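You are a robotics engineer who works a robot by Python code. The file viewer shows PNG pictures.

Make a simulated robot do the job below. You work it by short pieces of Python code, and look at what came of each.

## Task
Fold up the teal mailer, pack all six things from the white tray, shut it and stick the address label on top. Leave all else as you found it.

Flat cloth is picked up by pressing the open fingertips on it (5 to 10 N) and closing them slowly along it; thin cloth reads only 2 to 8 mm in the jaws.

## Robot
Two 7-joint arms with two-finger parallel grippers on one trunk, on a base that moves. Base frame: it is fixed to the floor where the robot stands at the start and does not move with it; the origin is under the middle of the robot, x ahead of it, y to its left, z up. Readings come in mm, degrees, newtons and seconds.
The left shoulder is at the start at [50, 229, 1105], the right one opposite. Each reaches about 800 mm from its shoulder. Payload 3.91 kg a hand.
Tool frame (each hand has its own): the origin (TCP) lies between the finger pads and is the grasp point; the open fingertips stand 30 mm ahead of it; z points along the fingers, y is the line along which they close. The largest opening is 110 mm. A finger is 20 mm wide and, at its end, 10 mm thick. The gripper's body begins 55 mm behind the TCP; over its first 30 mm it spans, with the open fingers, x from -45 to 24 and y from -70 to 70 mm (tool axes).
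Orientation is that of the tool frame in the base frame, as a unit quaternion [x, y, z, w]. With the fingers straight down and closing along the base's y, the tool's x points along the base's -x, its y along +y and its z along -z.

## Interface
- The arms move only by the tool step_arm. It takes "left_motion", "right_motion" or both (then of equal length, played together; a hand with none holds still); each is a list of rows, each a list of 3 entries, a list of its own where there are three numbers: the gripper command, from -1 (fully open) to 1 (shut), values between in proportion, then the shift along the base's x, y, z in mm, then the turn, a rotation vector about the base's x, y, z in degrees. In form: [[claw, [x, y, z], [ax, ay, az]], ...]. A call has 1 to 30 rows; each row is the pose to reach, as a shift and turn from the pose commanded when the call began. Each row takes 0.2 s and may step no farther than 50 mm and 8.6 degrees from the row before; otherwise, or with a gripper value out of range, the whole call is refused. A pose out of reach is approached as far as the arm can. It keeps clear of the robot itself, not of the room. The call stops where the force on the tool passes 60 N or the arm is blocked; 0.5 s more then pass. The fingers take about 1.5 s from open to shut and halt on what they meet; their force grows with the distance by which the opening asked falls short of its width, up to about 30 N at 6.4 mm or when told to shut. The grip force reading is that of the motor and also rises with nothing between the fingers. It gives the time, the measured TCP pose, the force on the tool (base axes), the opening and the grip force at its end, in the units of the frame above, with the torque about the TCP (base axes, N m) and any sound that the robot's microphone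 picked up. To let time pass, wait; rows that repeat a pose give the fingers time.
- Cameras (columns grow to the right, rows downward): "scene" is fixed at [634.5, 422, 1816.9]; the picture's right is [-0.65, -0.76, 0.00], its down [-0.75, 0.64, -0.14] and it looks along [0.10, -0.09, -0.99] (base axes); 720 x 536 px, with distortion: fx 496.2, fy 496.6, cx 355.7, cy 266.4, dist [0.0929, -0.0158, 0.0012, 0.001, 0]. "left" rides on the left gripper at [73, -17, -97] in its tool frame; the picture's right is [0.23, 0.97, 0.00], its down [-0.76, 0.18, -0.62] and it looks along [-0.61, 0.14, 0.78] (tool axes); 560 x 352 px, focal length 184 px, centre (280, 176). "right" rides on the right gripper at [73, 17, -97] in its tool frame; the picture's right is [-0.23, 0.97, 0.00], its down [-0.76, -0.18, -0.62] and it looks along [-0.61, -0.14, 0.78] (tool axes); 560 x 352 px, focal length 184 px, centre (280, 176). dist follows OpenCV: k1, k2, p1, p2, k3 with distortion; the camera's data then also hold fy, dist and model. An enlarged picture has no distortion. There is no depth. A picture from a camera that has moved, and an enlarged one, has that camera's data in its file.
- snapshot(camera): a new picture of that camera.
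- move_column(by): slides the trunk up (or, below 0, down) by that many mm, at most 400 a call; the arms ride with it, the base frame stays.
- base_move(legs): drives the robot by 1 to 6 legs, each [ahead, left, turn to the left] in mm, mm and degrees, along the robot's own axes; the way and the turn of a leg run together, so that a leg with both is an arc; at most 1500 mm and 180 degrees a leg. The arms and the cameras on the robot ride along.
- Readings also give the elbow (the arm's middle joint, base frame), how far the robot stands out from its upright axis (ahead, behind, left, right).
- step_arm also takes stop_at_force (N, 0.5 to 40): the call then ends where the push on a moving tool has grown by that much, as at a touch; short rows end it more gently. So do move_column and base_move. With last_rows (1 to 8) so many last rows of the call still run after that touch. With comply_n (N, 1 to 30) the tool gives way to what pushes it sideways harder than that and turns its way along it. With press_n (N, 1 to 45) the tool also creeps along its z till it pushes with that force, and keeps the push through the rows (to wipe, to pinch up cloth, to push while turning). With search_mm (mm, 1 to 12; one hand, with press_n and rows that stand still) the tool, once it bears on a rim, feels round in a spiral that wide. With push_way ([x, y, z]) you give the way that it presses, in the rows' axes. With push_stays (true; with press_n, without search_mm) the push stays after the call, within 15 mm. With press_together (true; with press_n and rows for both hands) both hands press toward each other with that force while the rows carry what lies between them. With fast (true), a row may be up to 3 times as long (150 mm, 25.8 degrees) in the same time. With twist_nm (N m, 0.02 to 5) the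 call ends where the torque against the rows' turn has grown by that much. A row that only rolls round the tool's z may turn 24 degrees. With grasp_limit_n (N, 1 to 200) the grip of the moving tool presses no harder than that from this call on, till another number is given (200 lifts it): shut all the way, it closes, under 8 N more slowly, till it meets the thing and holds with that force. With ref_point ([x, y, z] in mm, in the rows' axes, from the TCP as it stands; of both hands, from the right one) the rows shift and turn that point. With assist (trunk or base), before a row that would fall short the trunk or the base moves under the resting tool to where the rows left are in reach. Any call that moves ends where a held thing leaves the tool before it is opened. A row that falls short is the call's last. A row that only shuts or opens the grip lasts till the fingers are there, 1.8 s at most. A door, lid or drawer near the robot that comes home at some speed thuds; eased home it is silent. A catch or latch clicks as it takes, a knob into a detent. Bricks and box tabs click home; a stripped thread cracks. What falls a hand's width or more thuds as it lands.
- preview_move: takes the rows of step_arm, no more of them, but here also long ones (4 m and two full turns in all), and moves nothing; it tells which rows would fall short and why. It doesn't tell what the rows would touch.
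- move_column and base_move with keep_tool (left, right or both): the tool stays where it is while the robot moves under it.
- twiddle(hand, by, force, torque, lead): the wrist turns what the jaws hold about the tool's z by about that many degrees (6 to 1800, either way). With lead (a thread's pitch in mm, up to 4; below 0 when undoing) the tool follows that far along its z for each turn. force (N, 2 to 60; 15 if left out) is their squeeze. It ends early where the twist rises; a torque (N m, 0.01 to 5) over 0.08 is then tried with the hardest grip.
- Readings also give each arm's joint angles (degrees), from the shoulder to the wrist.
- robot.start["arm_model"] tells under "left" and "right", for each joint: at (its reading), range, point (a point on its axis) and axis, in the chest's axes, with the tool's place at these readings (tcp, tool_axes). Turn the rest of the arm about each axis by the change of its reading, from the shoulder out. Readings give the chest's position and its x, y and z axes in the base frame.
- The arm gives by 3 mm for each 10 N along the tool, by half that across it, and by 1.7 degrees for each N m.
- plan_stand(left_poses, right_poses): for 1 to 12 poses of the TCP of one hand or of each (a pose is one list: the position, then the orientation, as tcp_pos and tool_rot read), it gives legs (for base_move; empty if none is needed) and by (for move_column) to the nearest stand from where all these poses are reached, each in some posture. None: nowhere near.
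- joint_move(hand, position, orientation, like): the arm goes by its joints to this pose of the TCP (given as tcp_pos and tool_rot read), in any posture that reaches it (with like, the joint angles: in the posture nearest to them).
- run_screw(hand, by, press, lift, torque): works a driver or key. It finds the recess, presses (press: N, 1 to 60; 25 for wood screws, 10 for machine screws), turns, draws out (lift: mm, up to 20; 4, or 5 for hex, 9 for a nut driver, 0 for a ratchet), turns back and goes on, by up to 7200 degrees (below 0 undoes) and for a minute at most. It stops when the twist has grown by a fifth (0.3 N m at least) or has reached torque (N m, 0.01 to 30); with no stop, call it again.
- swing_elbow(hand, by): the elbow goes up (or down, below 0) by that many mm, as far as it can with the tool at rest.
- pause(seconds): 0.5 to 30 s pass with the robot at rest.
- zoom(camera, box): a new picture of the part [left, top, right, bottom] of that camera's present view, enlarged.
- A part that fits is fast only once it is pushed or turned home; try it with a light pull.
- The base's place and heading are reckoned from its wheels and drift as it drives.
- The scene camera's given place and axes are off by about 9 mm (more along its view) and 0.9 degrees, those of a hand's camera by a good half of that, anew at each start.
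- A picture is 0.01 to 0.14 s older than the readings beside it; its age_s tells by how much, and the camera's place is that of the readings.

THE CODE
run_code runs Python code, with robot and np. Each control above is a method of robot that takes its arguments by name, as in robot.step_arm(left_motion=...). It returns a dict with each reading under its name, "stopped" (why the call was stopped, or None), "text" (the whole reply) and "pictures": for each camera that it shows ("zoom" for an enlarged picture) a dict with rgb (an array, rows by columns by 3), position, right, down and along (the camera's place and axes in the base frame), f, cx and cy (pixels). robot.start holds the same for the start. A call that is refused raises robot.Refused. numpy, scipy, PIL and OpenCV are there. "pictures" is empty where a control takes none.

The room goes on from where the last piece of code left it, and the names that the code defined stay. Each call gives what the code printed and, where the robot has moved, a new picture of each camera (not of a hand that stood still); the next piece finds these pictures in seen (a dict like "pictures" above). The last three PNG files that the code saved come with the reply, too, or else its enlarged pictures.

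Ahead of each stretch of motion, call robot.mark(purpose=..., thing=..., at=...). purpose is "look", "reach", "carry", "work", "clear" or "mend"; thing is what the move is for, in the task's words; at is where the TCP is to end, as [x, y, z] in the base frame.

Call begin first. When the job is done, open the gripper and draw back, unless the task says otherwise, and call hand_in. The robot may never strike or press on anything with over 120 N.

Request:
begin()

```text
The code runs in /workdir/runs/start0.
time: 0.0
left_tcp_pos: [281.9, 387.2, 1009.1]
left_tool_rot: [0.0, 1.0, 0.0, 0.001]
left_force: [-0.9, 0.3, -0.1]
left_wrist_torque: [0.0, 0.01, 0.0]
left_grip_width: 110.1
left_gripper_force: 0.1
left_joint angles: [30.7, 111.3, -20.4, 129.7, 111.6, -87.3, 29.9]
left_elbow: [10.6, 521.8, 1207.6]
right_tcp_pos: [349.7, 42.8, 1062.2]
right_tool_rot: [0.0, 1.0, -0.001, 0.0]
right_force: [0.2, 0.2, 0.0]
right_wrist_torque: [-0.05, 0.06, -0.02]
right_grip_width: 110.1
right_gripper_force: 0.0
right_joint angles: [115.1, 9.0, -89.0, 98.1, -64.8, 91.2, -90.4]
right_elbow: [329.9, -258.1, 1236.1]
trunk travel left (down, up): [-325.0, 178.0]
robot x, y, heading: [-2.2, 0.3, 0.0]
stands out: [404.0, 295.0, 592.0, 303.0]
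chest position: [-0.5, 0.1, 1105.4]
chest axes: [[1.0, 0.0, 0.0], [0.0, 1.0, 0.0], [0.0, 0.0, 1.0]]
at 0 s; pictures: scene, right, left
```

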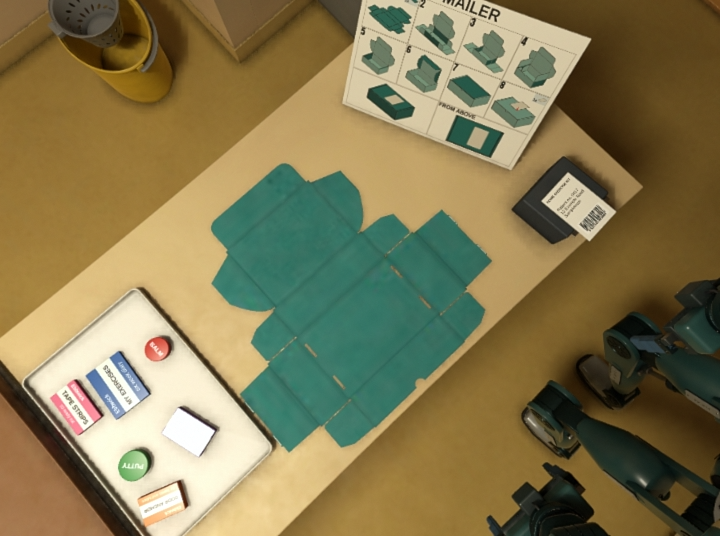

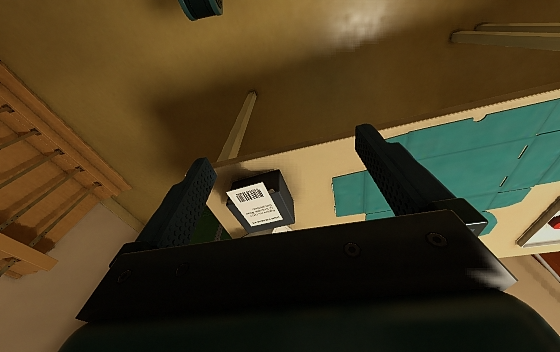

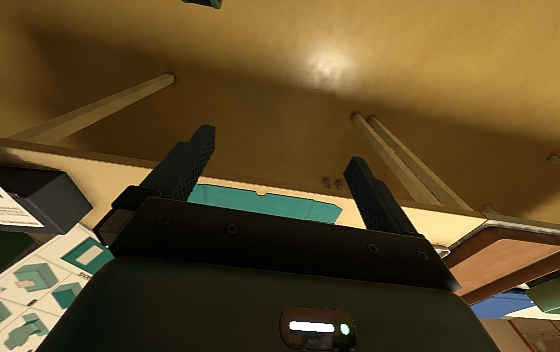

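```python
from PIL import Image
import json
print(robot.start.keys())
for k,v in robot.start['pictures'].items():
    print(k, {a:(b if a!='rgb' else b.shape) for a,b in v.items()})
print(robot.start['arm_model'])
z=robot.zoom(camera='scene', box=[335,0,600,180])
Image.fromarray(z['pictures']['zoom']['rgb']).save('a.png')
print({a:(b if a!='rgb' else b.shape) for a,b in z['pictures']['zoom'].items()})
z=robot.zoom(camera='scene', box=[190,140,510,470])
Image.fromarray(z['pictures']['zoom']['rgb']).save('b.png')
z=robot.zoom(camera='scene', box=[10,280,290,536])
Image.fromarray(z['pictures']['zoom']['rgb']).save('c.png')
```

```text
dict_keys(['stopped', 'text', 'time', 'left_tcp_pos', 'left_tool_rot', 'left_force', 'left_wrist_torque', 'left_grip_width', 'left_gripper_force', 'left_joint angles', 'left_elbow', 'right_tcp_pos', 'right_tool_rot', 'right_force', 'right_wrist_torque', 'right_grip_width', 'right_gripper_force', 'right_joint angles', 'right_elbow', 'trunk travel left (down, up)', 'robot x, y, heading', 'stands out', 'chest position', 'chest axes', 'pictures', 'arm_model'])
scene {'position': array([ 634.5,  422. , 1816.9]), 'right': array([-0.6497, -0.7602,  0.    ]), 'down': array([-0.7532,  0.6437, -0.1357]), 'along': array([ 0.1031, -0.0881, -0.9908]), 'f': 496.2, 'cx': 355.7, 'cy': 266.4, 'fy': 496.6, 'dist': array([ 0.0929, -0.0158,  0.0012,  0.001 ,  0.    ]), 'model': 'radial', 'age_s': 0.05, 'rgb': (536, 720, 3)}
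right {'position': array([ 277.7,   59.2, 1159.2]), 'right': array([ 0.2259,  0.9741, -0.    ]), 'down': array([ 0.7614, -0.1766,  0.6238]), 'along': array([ 0.6076, -0.1409, -0.7816]), 'f': 184.0, 'cx': 280.0, 'cy': 176.0, 'age_s': 0.022, 'rgb': (352, 560, 3)}
left {'position': array([ 208.3,  369.3, 1106.5]), 'right': array([-2.269e-01,  9.739e-01,  2.000e-04]), 'down': array([0.7618, 0.1774, 0.6231]), 'along': array([ 0.6068,  0.1415, -0.7822]), 'f': 184.0, 'cx': 280.0, 'cy': 176.0, 'age_s': 0.04, 'rgb': (352, 560, 3)}
{'left': {'at': [30.67, 111.31, -20.44, 129.74, 111.56, -87.27, 29.91], 'range': [[-66.0, 170.0], [-23.0, 147.0], [-147.0, 147.0], [2.0, 144.0], [-164.0, 164.0], [-115.0, 115.0], [-172.0, 172.0]], 'point': [[50.0, 164.6, 0.0], [50.0, 229.0, 0.0], [32.8, 315.6, 29.1], [12.0, 520.3, 100.9], [104.7, 488.5, 103.6], [281.3, 386.9, 94.0], [281.3, 386.9, 39.0]], 'axis': [[0.0, -1.0, 0.0], [0.8601, 0.0, 0.5101], [0.1854, -0.9316, -0.3126], [0.1449, 0.3405, -0.929], [-0.8659, 0.498, 0.0475], [-0.4986, -0.8668, 0.0], [-0.0001, 0.0, 1.0]], 'slides': [False, False, False, False, False, False, False], 'tcp': [281.3, 386.9, -96.0], 'tool_axes': [[-1.0, 0.0, -0.0001], [0.0, 1.0, 0.0], [0.0001, 0.0, -1.0]]}, 'right': {'at': [115.09, 8.99, -89.01, 98.14, -64.78, 91.24, -90.35], 'range': [[-66.0, 170.0], [-23.0, 147.0], [-147.0, 147.0], [2.0, 144.0], [-164.0, 164.0], [-115.0, 115.0], [-172.0, 172.0]], 'point': [[50.0, -164.6, 0.0], [50.0, -229.0, 0.0], [133.2, -243.5, 38.9], [330.0, -257.7, 131.5], [348.7, -162.0, 142.1], [349.9, 41.9, 146.5], [349.9, 41.9, 91.5]], 'axis': [[0.0, -1.0, 0.0], [0.424, 0.0, -0.9057], [0.8945, -0.1563, 0.4188], [-0.4264, -0.017, 0.9044], [0.0062, 0.9997, 0.0218], [-1.0, 0.0062, -0.0001], [0.0001, 0.0001, -1.0]], 'slides': [False, False, False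, False, False, False, False], 'tcp': [350.0, 41.9, -43.5], 'tool_axes': [[-1.0, 0.0, -0.0001], [0.0, 1.0, 0.0001], [0.0001, 0.0001, -1.0]]}}
{'position': array([ 634.5,  422. , 1816.9]), 'right': array([-0.6497, -0.7602,  0.    ]), 'down': array([-0.7532,  0.6437, -0.1357]), 'along': array([ 0.1031, -0.0881, -0.9908]), 'f': 1378.4, 'cx': 57.4, 'cy': 736.4, 'age_s': 0.05, 'rgb': (540, 720, 3)}
at 0 s; pictures: a.png, b.png, c.png
```

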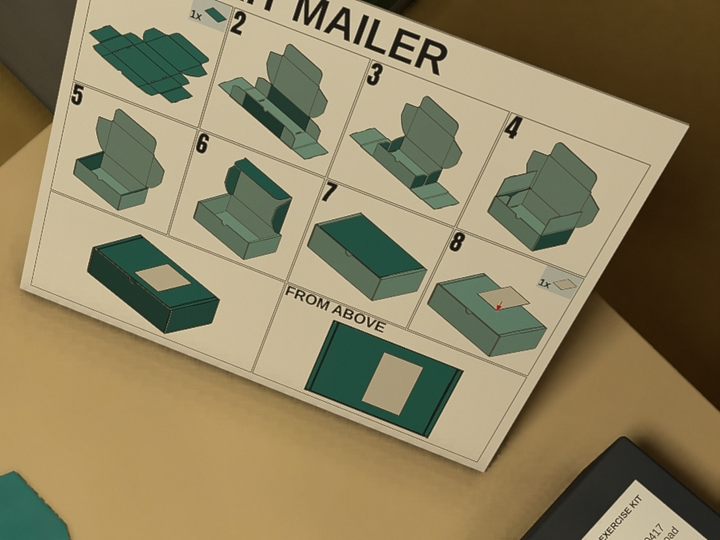

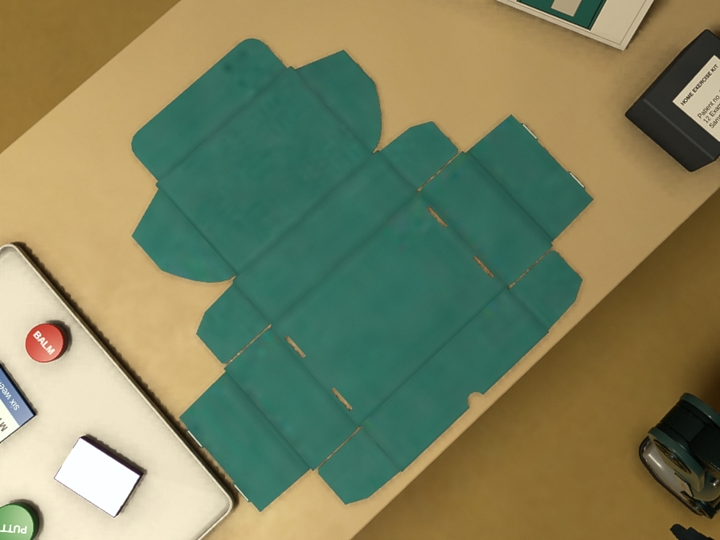

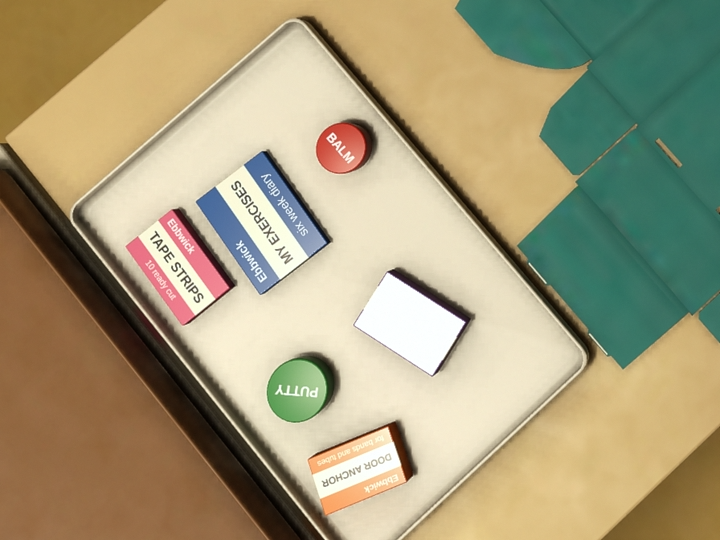

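```python
def Z(cam, box, name=None):
    z=robot.zoom(camera=cam, box=box)['pictures']['zoom']
    if name: Image.fromarray(z['rgb']).save(name)
    return z
Z('scene',[355,0,475,90],'a.png')
Z('scene',[455,15,575,105],'b.png')
Z('scene',[425,75,545,165],'c.png')
```

```text
at 0 s; pictures: a.png, b.png, c.png
```

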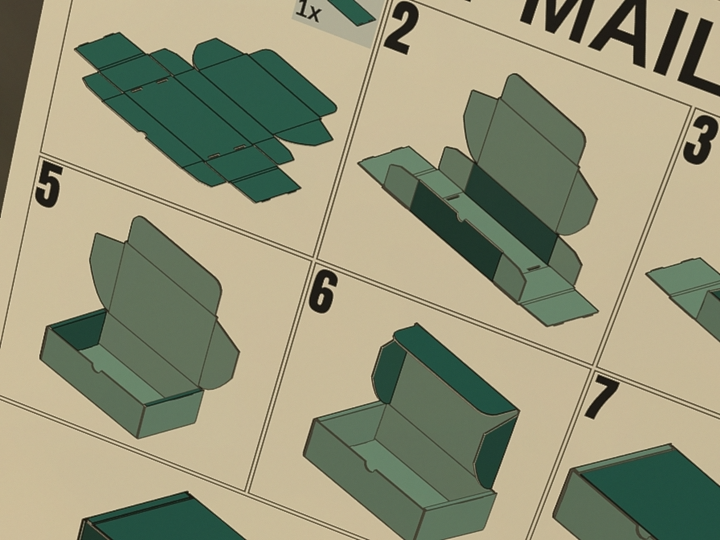

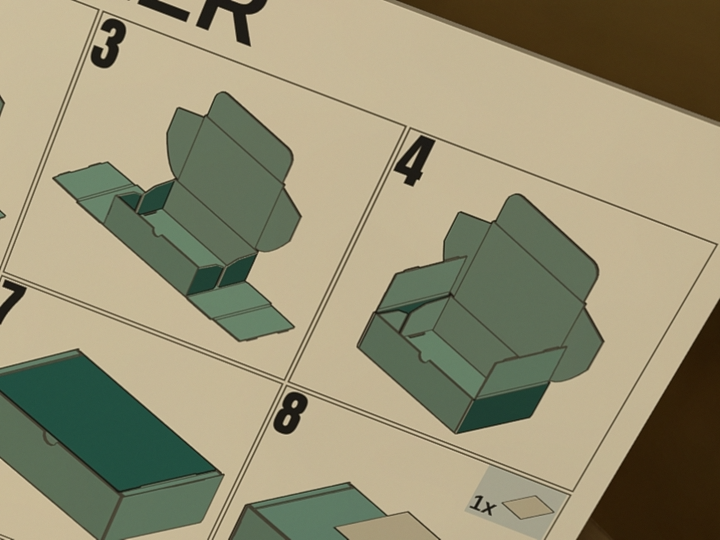

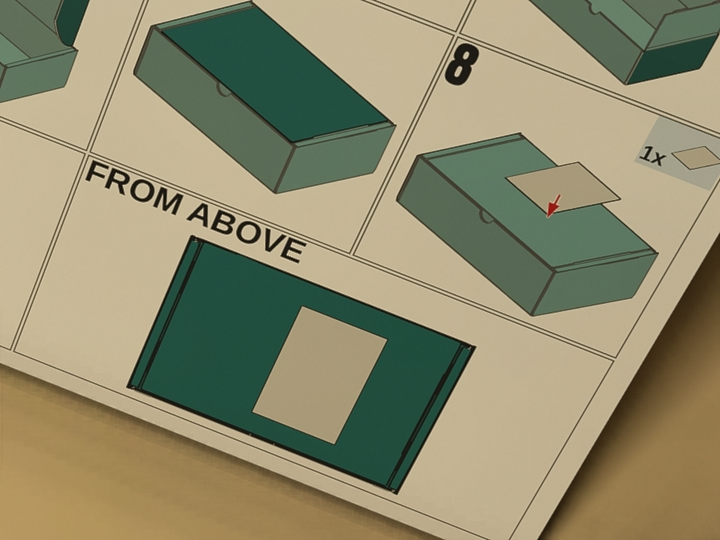

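```python
import cv2
def ray(p,u,v):
    if 'dist' in p:
        K=np.array([[p['f'],0,p['cx']],[0,p['fy'],p['cy']],[0,0,1.]])
        xy=cv2.undistortPoints(np.array([[[u,v]]],float),K,np.array(p['dist']))[0,0]
    else:
        xy=np.array([(u-p['cx'])/p['f'],(v-p['cy'])/p['f']])
    d=np.array(p['along'])+xy[0]*np.array(p['right'])+xy[1]*np.array(p['down'])
    return np.array(p['position'],float), d/np.linalg.norm(d)
def onz(p,u,v,z):
    o,d=ray(p,u,v); return o+d*(z-o[2])/d[2]
def proj(p,P):
    P=np.atleast_2d(np.array(P,float))-np.array(p['position'])
    c=np.stack([P@p['right'],P@p['down'],P@p['along']],1)
    x=c[:,0]/c[:,2]; y=c[:,1]/c[:,2]
    if 'dist' in p:
        k1,k2,p1,p2,k3=p['dist']; r2=x*x+y*y
        rad=1+k1*r2+k2*r2*r2+k3*r2**3
        x,y=x*rad+2*p1*x*y+p2*(r2+2*x*x), y*rad+p1*(r2+2*y*y)+2*p2*x*y
    return np.stack([p['cx']+p['f']*x,p['cy']+p.get('fy',p['f'])*y],1)
def tri(*obs):
    A=np.zeros((3,3));b=np.zeros(3);rs=[]
    for p,u,v in obs:
        o,d=ray(p,u,v);M=np.eye(3)-np.outer(d,d);A+=M;b+=M@o;rs.append((o,d))
    X=np.linalg.solve(A,b)
    return X,[float(np.linalg.norm(np.cross(X-o,d))) for o,d in rs]
zr1=Z('right',[400,80,560,200],'a.png')
zr2=Z('right',[200,150,360,250],'b.png')
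zl1=Z('left',[180,150,360,250],'c.png')
```

```text
at 0 s; pictures: a.png, b.png, c.png
```

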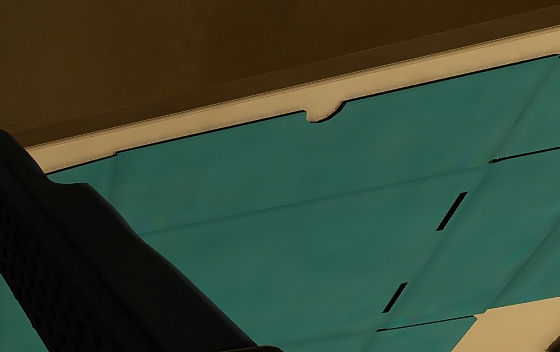

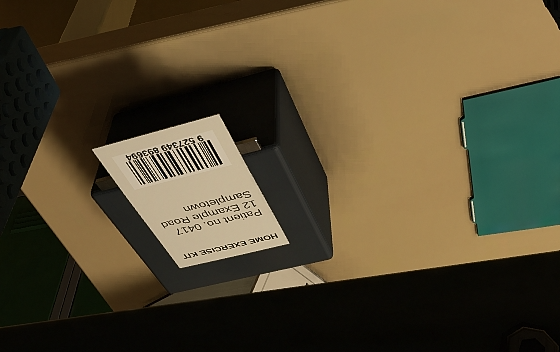

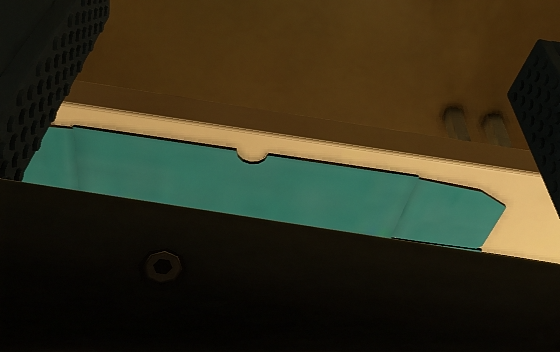

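```python
zs1=Z('scene',[360,190,520,350],'a.png')
zs2=Z('scene',[230,300,430,460],'b.png')
zs3=Z('scene',[500,140,650,260],'c.png')
```

```text
at 0 s; pictures: a.png, b.png, c.png
```

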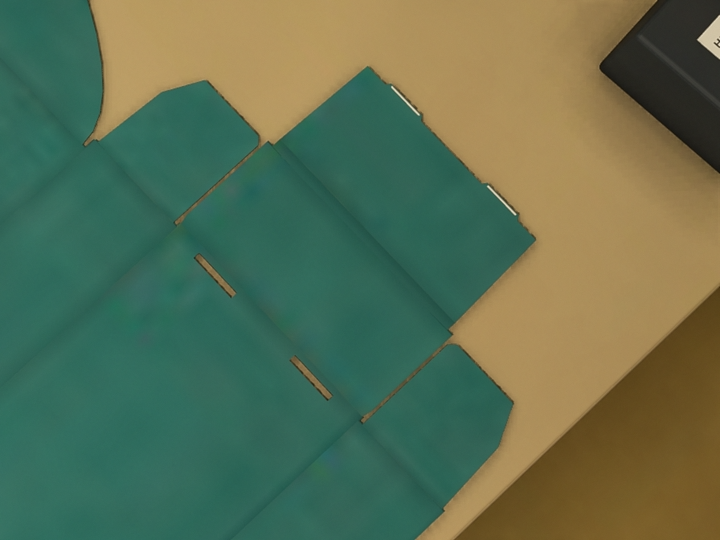

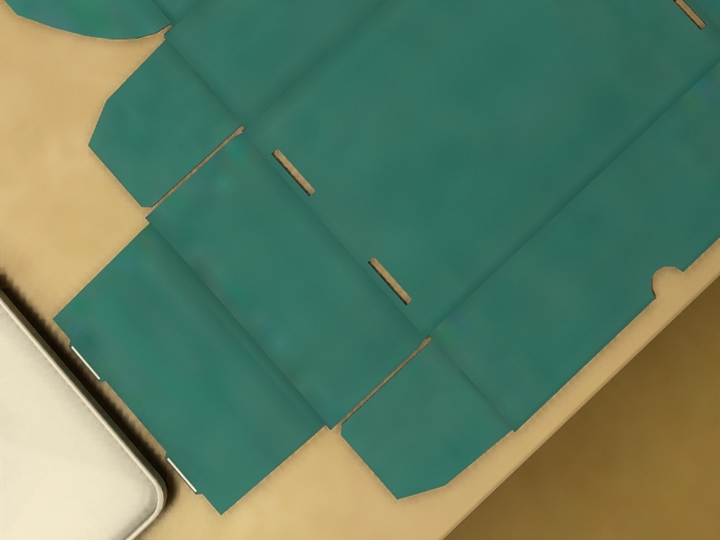

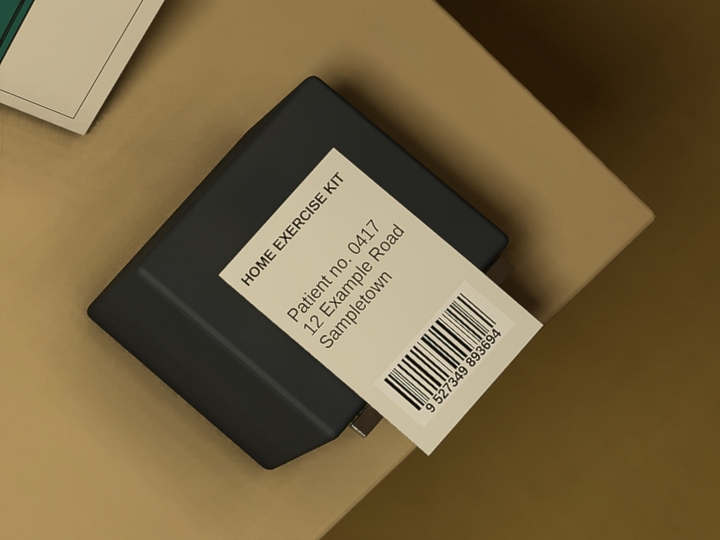

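```python
np.set_printoptions(precision=1,suppress=True)
print('slotF',tri((zr1,452,211),(zs2,390,281)))
print('slotB',tri((zr1,395,297),(zs2,294,172)))
print('FL',tri((zr1,492,161),(zs2,429,340)))
print('BL',tri((zr1,380,330),(zs2,243,129)))
print('notch r-s',tri((zr1,317,122),(zs2,657,273)))
print('notch l-s',tri((zl1,251,163),(zs2,657,273)))
print('notch l-r',tri((zl1,251,163),(zr1,317,122)))
print('FWL l-s',tri((zl1,419,176),(zs2,515,431)))
print('FWR l-r',tri((zl1,73,126),(zr1,117,152)))
print('FWR r-s',tri((zs1,444,511),(zr1,117,152)))
print('wing R front',tri((zs1,535,239),(zr2,462,98)))
print('wing R back',tri((zs1,369,67),(zr2,478,236)))
for a,b in [((543,324),(92,149)),((429,456),(219,114)),((219,274),(289,243)),((333,148),(180,268))]:
    print('label',tri((zs3,*a),(zr2,*b)))
```

```text
slotF (array([586.1, 506.1, 829.2]), [0.16313935029376275, 0.16313935029389004])
slotB (array([668.5, 508.3, 828.9]), [0.09659180474390022, 0.09659180474385663])
FL (array([547.3, 510.2, 829.2]), [0.2421484692701381, 0.24214846927003617])
BL (array([706.6, 514.5, 829.3]), [0.614552166309623, 0.6145521663096595])
notch r-s (array([491.6, 387.5, 827.6]), [0.7108104643812401, 0.7108104643814876])
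notch l-s (array([490.2, 390.1, 823.9]), [2.3037358016841605, 2.3037358016840317])
notch l-r (array([495.4, 393.1, 820.2]), [1.282151851721614, 1.282151851721571])
FWL l-s (array([476.4, 508. , 823.7]), [1.7955370193283076, 1.795537019328369])
FWR l-r (array([489.5, 271.9, 818.8]), [1.1988481923791674, 1.1988481923791854])
FWR r-s (array([485.8, 268. , 826.5]), [0.26032727228903596, 0.260327272289034])
wing R front (array([569.5, 117.5, 824.6]), [1.271124786033392, 1.2711247860335173])
wing R back (array([712.4, 122.5, 828.4]), [2.3969015023253326, 2.3969015023252775])
label (array([495. , -95.6, 898.9]), [2.727305174528014, 2.72730517452791])
label (array([486.2, -20.2, 898.9]), [2.390062421051686, 2.3900624210517343])
label (array([598.6,  -7.2, 899.6]), [2.479361170236737, 2.4793611702368246])
label (array([606.7, -81.5, 900.1]), [3.126943498781309, 3.126943498781465])
at 0 s; pictures: none, as the robot has not moved
```

```python
from PIL import ImageDraw
def topview(p,z,x0,x1,y0,y1,s=2.0,grid=50,name=None):
    # picture up = +x, right = -y
    H=int((x1-x0)*s);W=int((y1-y0)*s)
    X,Y=np.meshgrid(x1-np.arange(H)/s,y1-np.arange(W)/s,indexing='ij')
    uv=proj(p,np.stack([X.ravel(),Y.ravel(),np.full(X.size,z)],1)).reshape(H,W,2).astype(np.float32)
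    im=Image.fromarray(cv2.remap(p['rgb'],uv[...,0],uv[...,1],cv2.INTER_CUBIC))
    d=ImageDraw.Draw(im)
    if grid:
        for x in range(int(np.ceil(x0/grid)*grid),int(x1),grid):
            d.line([(0,(x1-x)*s),(12,(x1-x)*s)],fill=(255,0,0)); d.text((14,(x1-x)*s-5),str(x),fill=(255,255,0))
            for y in range(int(np.ceil(y0/grid)*grid),int(y1),grid):
                u,v=(y1-y)*s,(x1-x)*s
                d.line([(u-3,v),(u+3,v)],fill=(255,0,0));d.line([(u,v-3),(u,v+3)],fill=(255,0,0))
        for y in range(int(np.ceil(y0/grid)*grid),int(y1),grid):
            d.text(((y1-y)*s-8,2),str(y),fill=(255,255,0))
    if name: im.save(name)
    return im
zb=Z('scene',[190,140,510,470])
topview(zb,826,450,1030,90,690,s=1.8,name='a.png')
sc=robot.snapshot(camera='scene')['pictures']['scene']
topview(sc,826,380,1120,-250,1100,s=0.9,grid=100,name='b.png')
for n,(p,pts) in dict(zs1=(zs1,[(362,421),(177,223),(444,511),(88,146),(452,334),(268,142),(535,239),(369,67),(513,403),(500,446),(455,344),(207,80),(163,92),(260,141),(197,257),(234,295),(293,359),(329,398),(391,87),(421,114),(487,185),(517,213)]),zs2=(zs2,[(429,340),(243,129),(515,431),(168,27),(331,429),(146,217),(221,514),(54,317),(398,498),(446,485),(342,428),(89,146),(106,101),(145,207),(276,152),(312,192),(372,260),(409,302)])).items():
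    for q in pts: print(n,q,onz(p,*q,827))
```

```text
zs1 (362, 421) [555.6 269.8 827. ]
zs1 (177, 223) [714.9 275.1 827. ]
zs1 (444, 511) [485.7 268.3 827. ]
zs1 (88, 146) [784.9 285.1 827. ]
zs1 (452, 334) [559.2 195.2 827. ]
zs1 (268, 142) [716.6 201.4 827. ]
zs1 (535, 239) [569.2 119.4 827. ]
zs1 (369, 67) [711.6 124.5 827. ]
zs1 (513, 403) [505.8 195.3 827. ]
zs1 (500, 446) [492.3 218.  827. ]
zs1 (455, 344) [553.7 197.8 827. ]
zs1 (207, 80) [769.1 204.1 827. ]
zs1 (163, 92) [780.8 229.2 827. ]
zs1 (260, 141) [720.2 204.6 827. ]
zs1 (197, 257) [691.8 279.5 827. ]
zs1 (234, 295) [660.4 277.8 827. ]
zs1 (293, 359) [609.2 276.4 827. ]
zs1 (329, 398) [578.3 275.5 827. ]
zs1 (391, 87) [693.8 122.6 827. ]
zs1 (421, 114) [669.7 120.  827. ]
zs1 (487, 185) [611.8 119.1 827. ]
zs1 (517, 213) [587.7 116.9 827. ]
zs2 (429, 340) [546.9 510.5 827. ]
zs2 (243, 129) [706.3 515.2 827. ]
zs2 (515, 431) [477.6 506.1 827. ]
zs2 (168, 27) [779.7 510.9 827. ]
zs2 (331, 429) [545.6 583.9 827. ]
zs2 (146, 217) [703.9 589.  827. ]
zs2 (221, 514) [550.3 660.1 827. ]
zs2 (54, 317) [694.6 663.8 827. ]
zs2 (398, 498) [492.7 579.4 827. ]
zs2 (446, 485) [480.6 554.5 827. ]
zs2 (342, 428) [542.  578.9 827. ]
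zs2 (89, 146) [756.3 588.6 827. ]
zs2 (106, 101) [769.9 565.  827. ]
zs2 (145, 207) [708.7 585.9 827. ]
zs2 (276, 152) [683.9 509.1 827. ]
zs2 (312, 192) [653.1 507.9 827. ]
zs2 (372, 260) [601.7 506.4 827. ]
zs2 (409, 302) [570.2 505.5 827. ]
at 0 s; pictures: a.png, b.png
```

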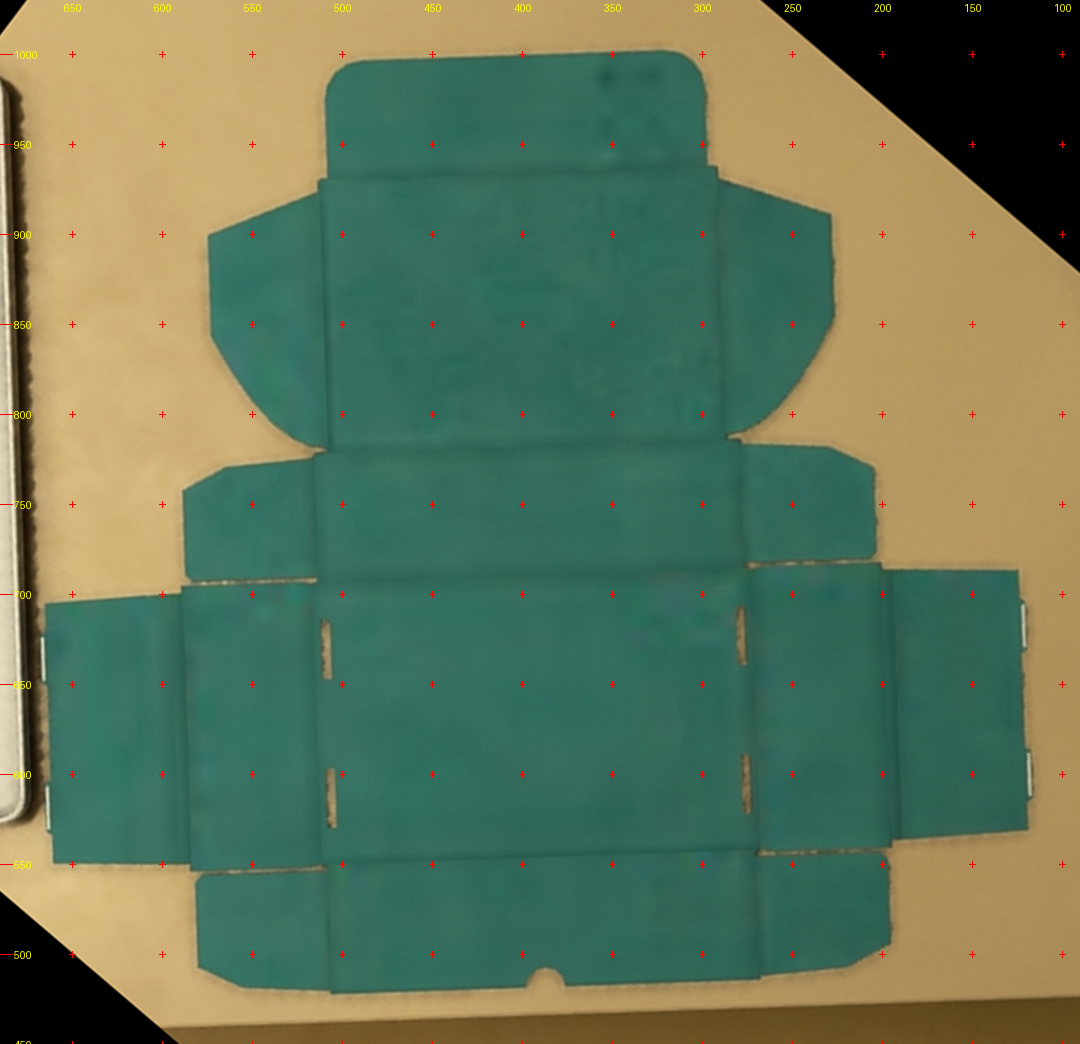

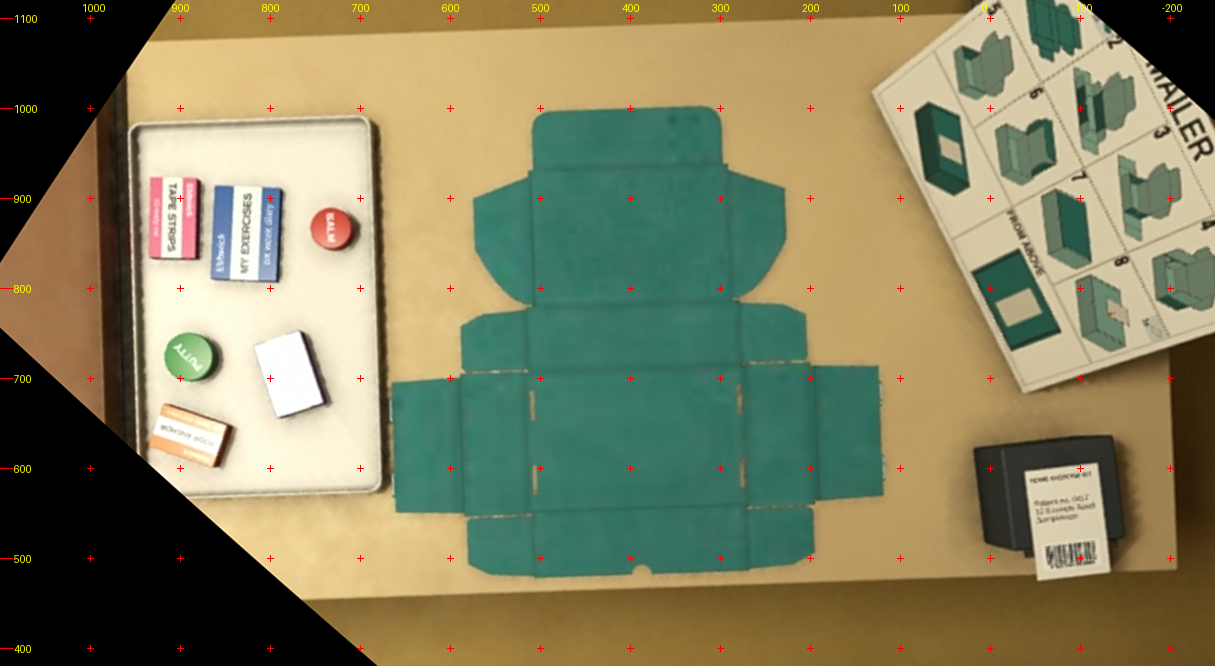

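```python
Z('right',[320,165,380,225],'a.png')
Z('right',[450,100,540,160],'b.png')
Z('left',[280,180,370,240],'c.png')
```

```text
at 0 s; pictures: a.png, b.png, c.png
```

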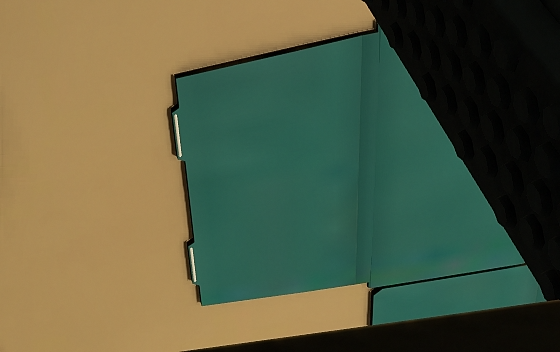

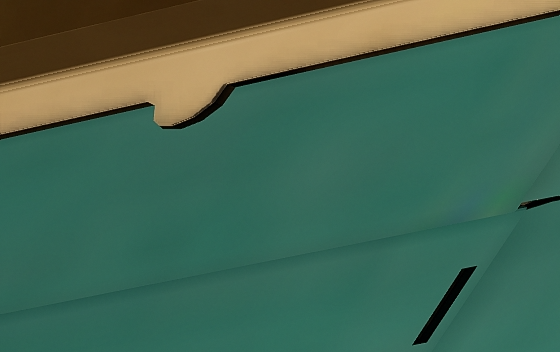

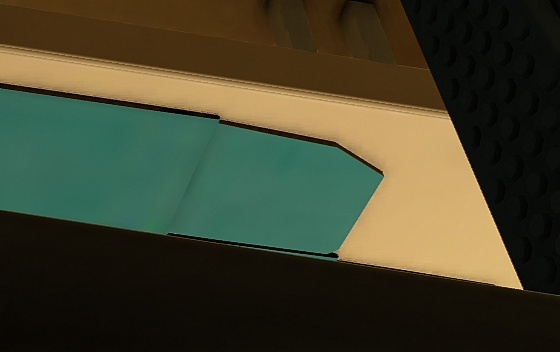

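```python
Z('right',[460,140,560,250],'a.png')
Z('right',[320,110,440,220],'b.png')
Z('scene',[480,330,720,536],'c.png')
```

```text
at 0 s; pictures: a.png, b.png, c.png
```

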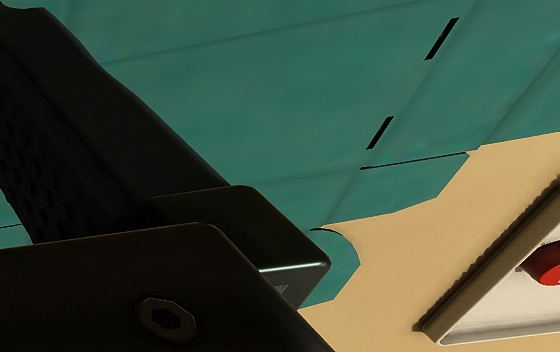

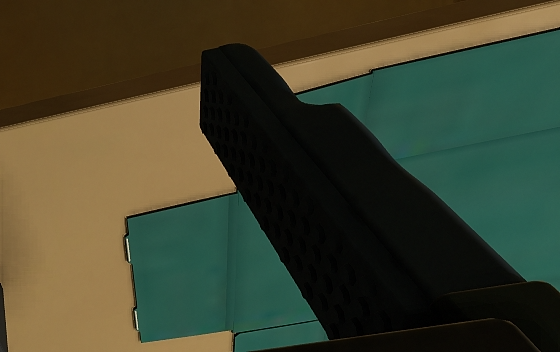

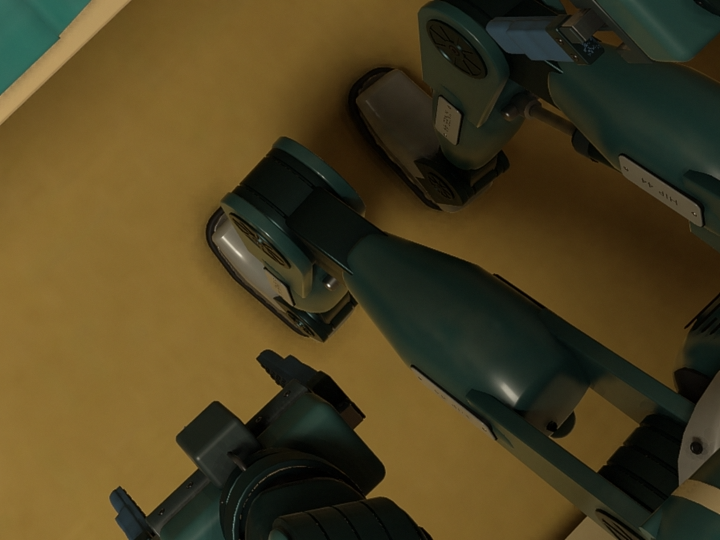

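```python
from scipy.spatial.transform import Rotation as Rot
from scipy.optimize import least_squares
S=robot.start['pictures']
for z in (30,150,450): print(z,'left foot',onz(S['scene'],522,420,z),'right foot',onz(S['scene'],577,372,z),'knee?',onz(S['scene'],540,395,z),onz(S['scene'],610,335,z))
print('leg r-cam', tri((S['right'],200,18),(S['scene'],607,338)), tri((S['left'],205,6),(S['scene'],533,400)))
for z in (750,850,950): print(z,'hip',onz(S['scene'],690,470,z),onz(S['scene'],700,420,z))
print('table edge',onz(S['scene'],276,536,825),onz(S['scene'],642,187,825))
Z('scene',[600,360,720,536],'a.png')
Z('right',[150,0,260,60],'b.png')
Z('scene',[220,380,320,480],'c.png')
AM=robot.start['arm_model']
def fk(hand,q):
    m=AM[hand];T=np.eye(4);pts=[]
    for i in range(7):
        a=np.array(m['axis'][i]);a=a/np.linalg.norm(a);p=np.array(m['point'][i])
        pts.append(T[:3,:3]@p+T[:3,3])
        R=Rot.from_rotvec(a*np.radians(q[i]-m['at'][i])).as_matrix()
        Ti=np.eye(4);Ti[:3,:3]=R;Ti[:3,3]=p-R@p;T=T@Ti
    return T[:3,:3]@np.array(m['tcp'])+T[:3,3], T[:3,:3]@np.array(m['tool_axes']).T, np.array(pts)
print(fk('left',AM['left']['at']))
```

```text
30 left foot [ 47.9 174.9  30. ] right foot [ 44.1 -79.3  30. ] knee? [68.4 70.6 30. ] [  62.8 -253.5   30. ]
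150 left foot [ 87.3 191.5 150. ] right foot [ 83.7 -45.6 150. ] knee? [106.4  94.2 150. ] [ 101.2 -208.1  150. ]
450 left foot [185.8 232.9 450. ] right foot [182.8  38.5 450. ] knee? [201.5 153.2 450. ] [197.2 -94.7 450. ]
leg r-cam (array([ 186. , -141.2,  397.8]), [37.61180204022212, 37.6118020402221]) (array([207.6, 175.5, 467.2]), [3.7823029647850364, 3.782302964785073])
750 hip [ 13.7  90.2 750. ] [ 65.8   6.  750. ]
850 hip [ 71.9 121.3 850. ] [119.1  45.  850. ]
950 hip [130.  152.4 950. ] [172.4  84.  950. ]
table edge [454.5 768.1 825. ] [ 487.9 -205.8  825. ]
(array([281.3, 386.9, -96. ]), array([[-1.,  0.,  0.],
       [ 0.,  1.,  0.],
       [-0.,  0., -1.]]), array([[ 50. , 164.6,   0. ],
       [ 50. , 229. ,   0. ],
       [ 32.8, 315.6,  29.1],
       [ 12. , 520.3, 100.9],
       [104.7, 488.5, 103.6],
       [281.3, 386.9,  94. ],
       [281.3, 386.9,  39. ]]))
at 0 s; pictures: a.png, b.png, c.png
```

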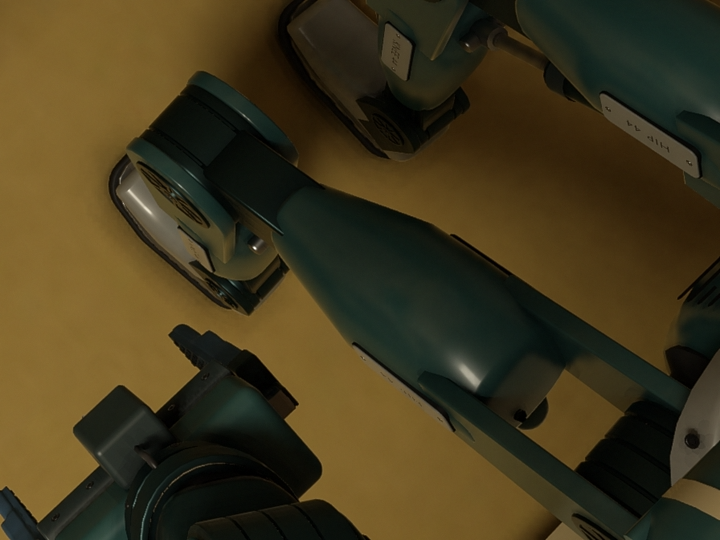

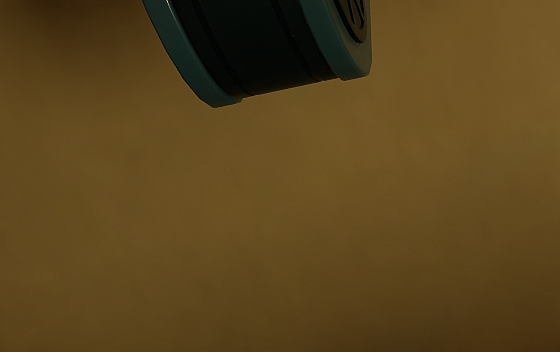

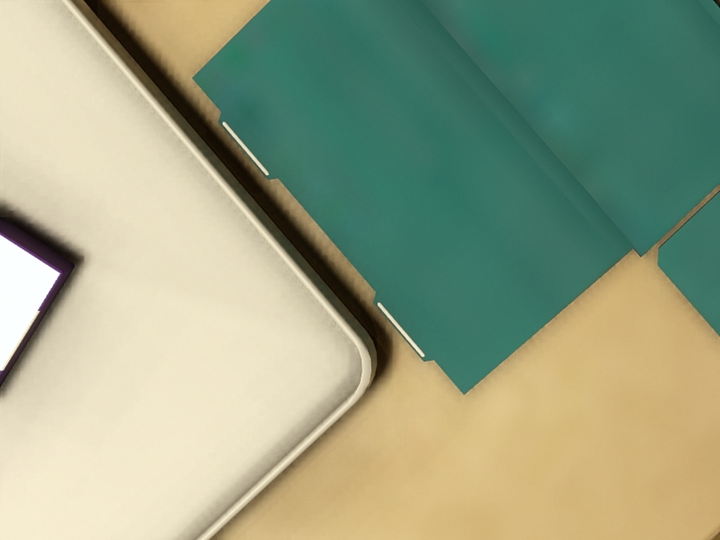

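```python
ST={'r':robot.start}
def upd(r):
    ST['r']=r; return r
def P(h): return np.array(ST['r'][h+'_tcp_pos'],float)
def Q(h): return Rot.from_quat(ST['r'][h+'_tool_rot'])
def show(r,hs=('left','right')):
    print('t',r['time'],'stopped',r['stopped'])
    for h in hs:
        if h+'_tcp_pos' in r:
            M=Rot.from_quat(r[h+'_tool_rot']).as_matrix()
            print(' ',h,np.array(r[h+'_tcp_pos']),'z',np.round(M[:,2],3).tolist(),'x',np.round(M[:,0],3).tolist(),'F',r[h+'_force'],'w',r[h+'_grip_width'],'gf',r[h+'_gripper_force'],'q',r[h+'_joint angles'])
    for k in r:
        if 'sound' in k or 'heard' in k: print('  SOUND',k,r[k])
robot.mark(purpose='reach',thing='teal mailer',at=[610,396,1062])
r=upd(robot.base_move(legs=[[260,353,0]]))
print(r['text'])
```

```text
time: 3.7
left_tcp_pos: [543.8, 734.5, 1010.3]
left_tool_rot: [0.001, 1.0, 0.0, 0.001]
left_force: [0.3, 0.2, 0.8]
left_wrist_torque: [0.0, 0.03, 0.01]
left_grip_width: 110.1
left_gripper_force: 0.2
left_joint angles: [30.7, 111.3, -20.4, 129.7, 111.6, -87.3, 29.9]
left_elbow: [275.3, 869.6, 1206.8]
right_tcp_pos: [612.2, 389.0, 1061.3]
right_tool_rot: [0.001, 1.0, -0.001, 0.0]
right_force: [0.0, -0.1, 0.4]
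right_wrist_torque: [0.03, 0.01, 0.01]
right_grip_width: 110.1
right_gripper_force: 0.0
right_joint angles: [115.1, 9.0, -89.0, 98.1, -64.8, 91.2, -90.4]
right_elbow: [591.0, 89.7, 1237.4]
trunk travel left (down, up): [-325.0, 178.0]
robot x, y, heading: [259.9, 346.2, -0.2]
stands out: [404.0, 295.0, 592.0, 303.0]
chest position: [261.5, 346.8, 1105.4]
chest axes: [[1.0, -0.0013, 0.0002], [0.0013, 1.0, 0.0], [-0.0002, 0.0, 1.0]]
at 4 s; pictures: scene, right, left
```

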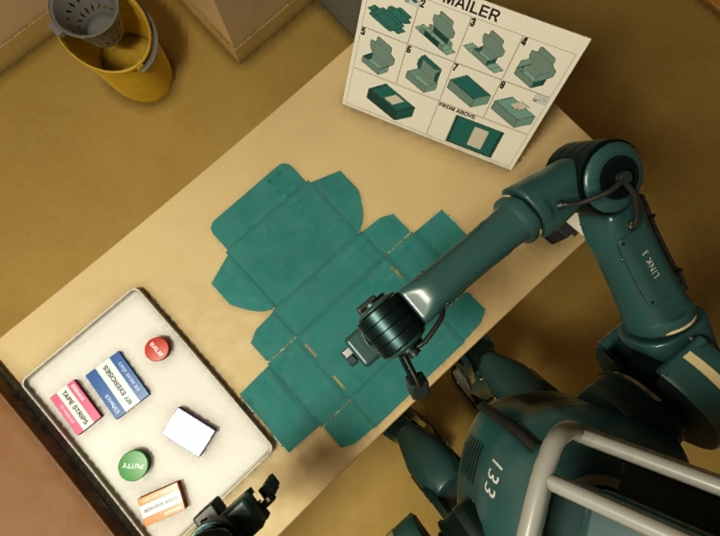

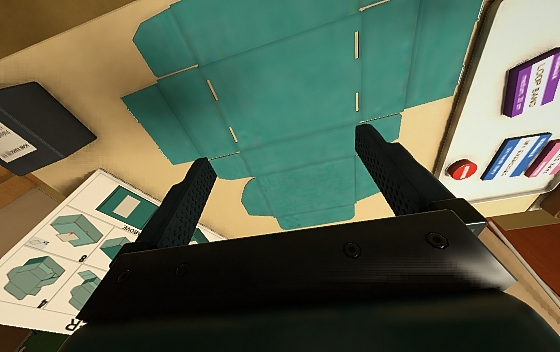

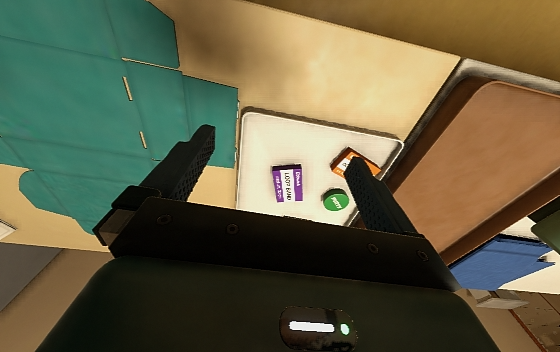

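```python
A0=dict(r=ST['r'])
A0['rR']=Z('right',[110,0,330,180],'a.png')
A0['rL']=Z('right',[300,0,520,180])
A0['rB']=Z('right',[210,130,400,245])
A0['rT']=Z('right',[430,40,560,200],'b.png')
A0['lT']=Z('left',[230,100,410,225],'c.png')
A0['lB']=Z('left',[40,0,260,180])
A0['sT']=Z('scene',[30,320,230,536])
A0['sF']=Z('scene',[200,150,380,320])
A0['right']=seen['right'];A0['left']=seen['left'];A0['scene']=seen['scene']
```

```text
at 4 s; pictures: a.png, b.png, c.png
```

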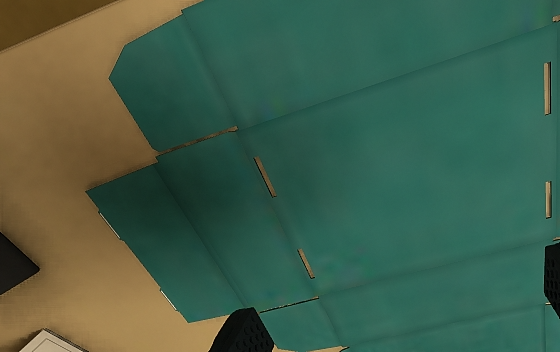

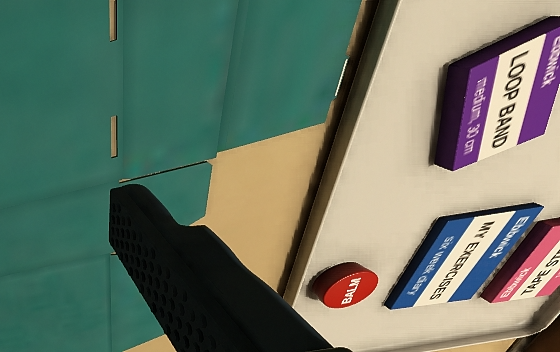

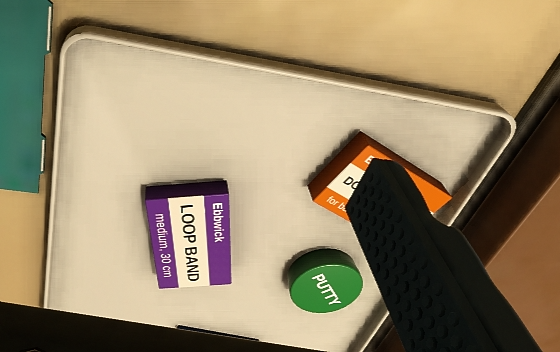

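```python
def frame(cx,cy,deg,z):
    a=np.radians(deg);T=np.eye(4);T[:3,:3]=Rot.from_rotvec([0,0,a]).as_matrix();T[:3,3]=[cx,cy,z];return T
def W(T,p): 
    p=np.array(p,float); return p@T[:3,:3].T+T[:3,3]
def Wi(T,p):
    p=np.array(p,float); return (p-T[:3,3])@T[:3,:3]
def boxview(p,T,w,u0,u1,v0,v1,s=4,grid=10,name=None):
    H=int((u1-u0)*s);Wd=int((v1-v0)*s)
    U,V=np.meshgrid(u1-np.arange(H)/s,v1-np.arange(Wd)/s,indexing='ij')
    uv=proj(p,W(T,np.stack([U.ravel(),V.ravel(),np.full(U.size,w)],1))).reshape(H,Wd,2).astype(np.float32)
    im=Image.fromarray(cv2.remap(p['rgb'],uv[...,0],uv[...,1],cv2.INTER_CUBIC))
    d=ImageDraw.Draw(im)
    if grid:
        for u in range(int(np.ceil(u0/grid)*grid),int(u1),grid):
            d.text((2,(u1-u)*s-5),str(u),fill=(255,255,0))
            for v in range(int(np.ceil(v0/grid)*grid),int(v1),grid):
                a,b=(v1-v)*s,(u1-u)*s; d.line([(a-1,b),(a+1,b)],fill=(255,0,0));d.line([(a,b-1),(a,b+1)],fill=(255,0,0))
        for v in range(int(np.ceil(v0/grid)*grid),int(v1),grid): d.text(((v1-v)*s-8,2),str(v),fill=(255,255,0))
    if name: im.save(name)
    return im
T0=frame(631.1,392.6,1.85,827)
boxview(zs2,T0,0,-160,160,60,290,s=4,name='a.png')
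boxview(zs1,T0,0,-160,160,-290,-60,s=4,name='b.png')
boxview(A0['sF'],T0,0,130,380,-190,190,s=3,name='c.png')
```

```text
at 4 s; pictures: a.png, b.png, c.png
```

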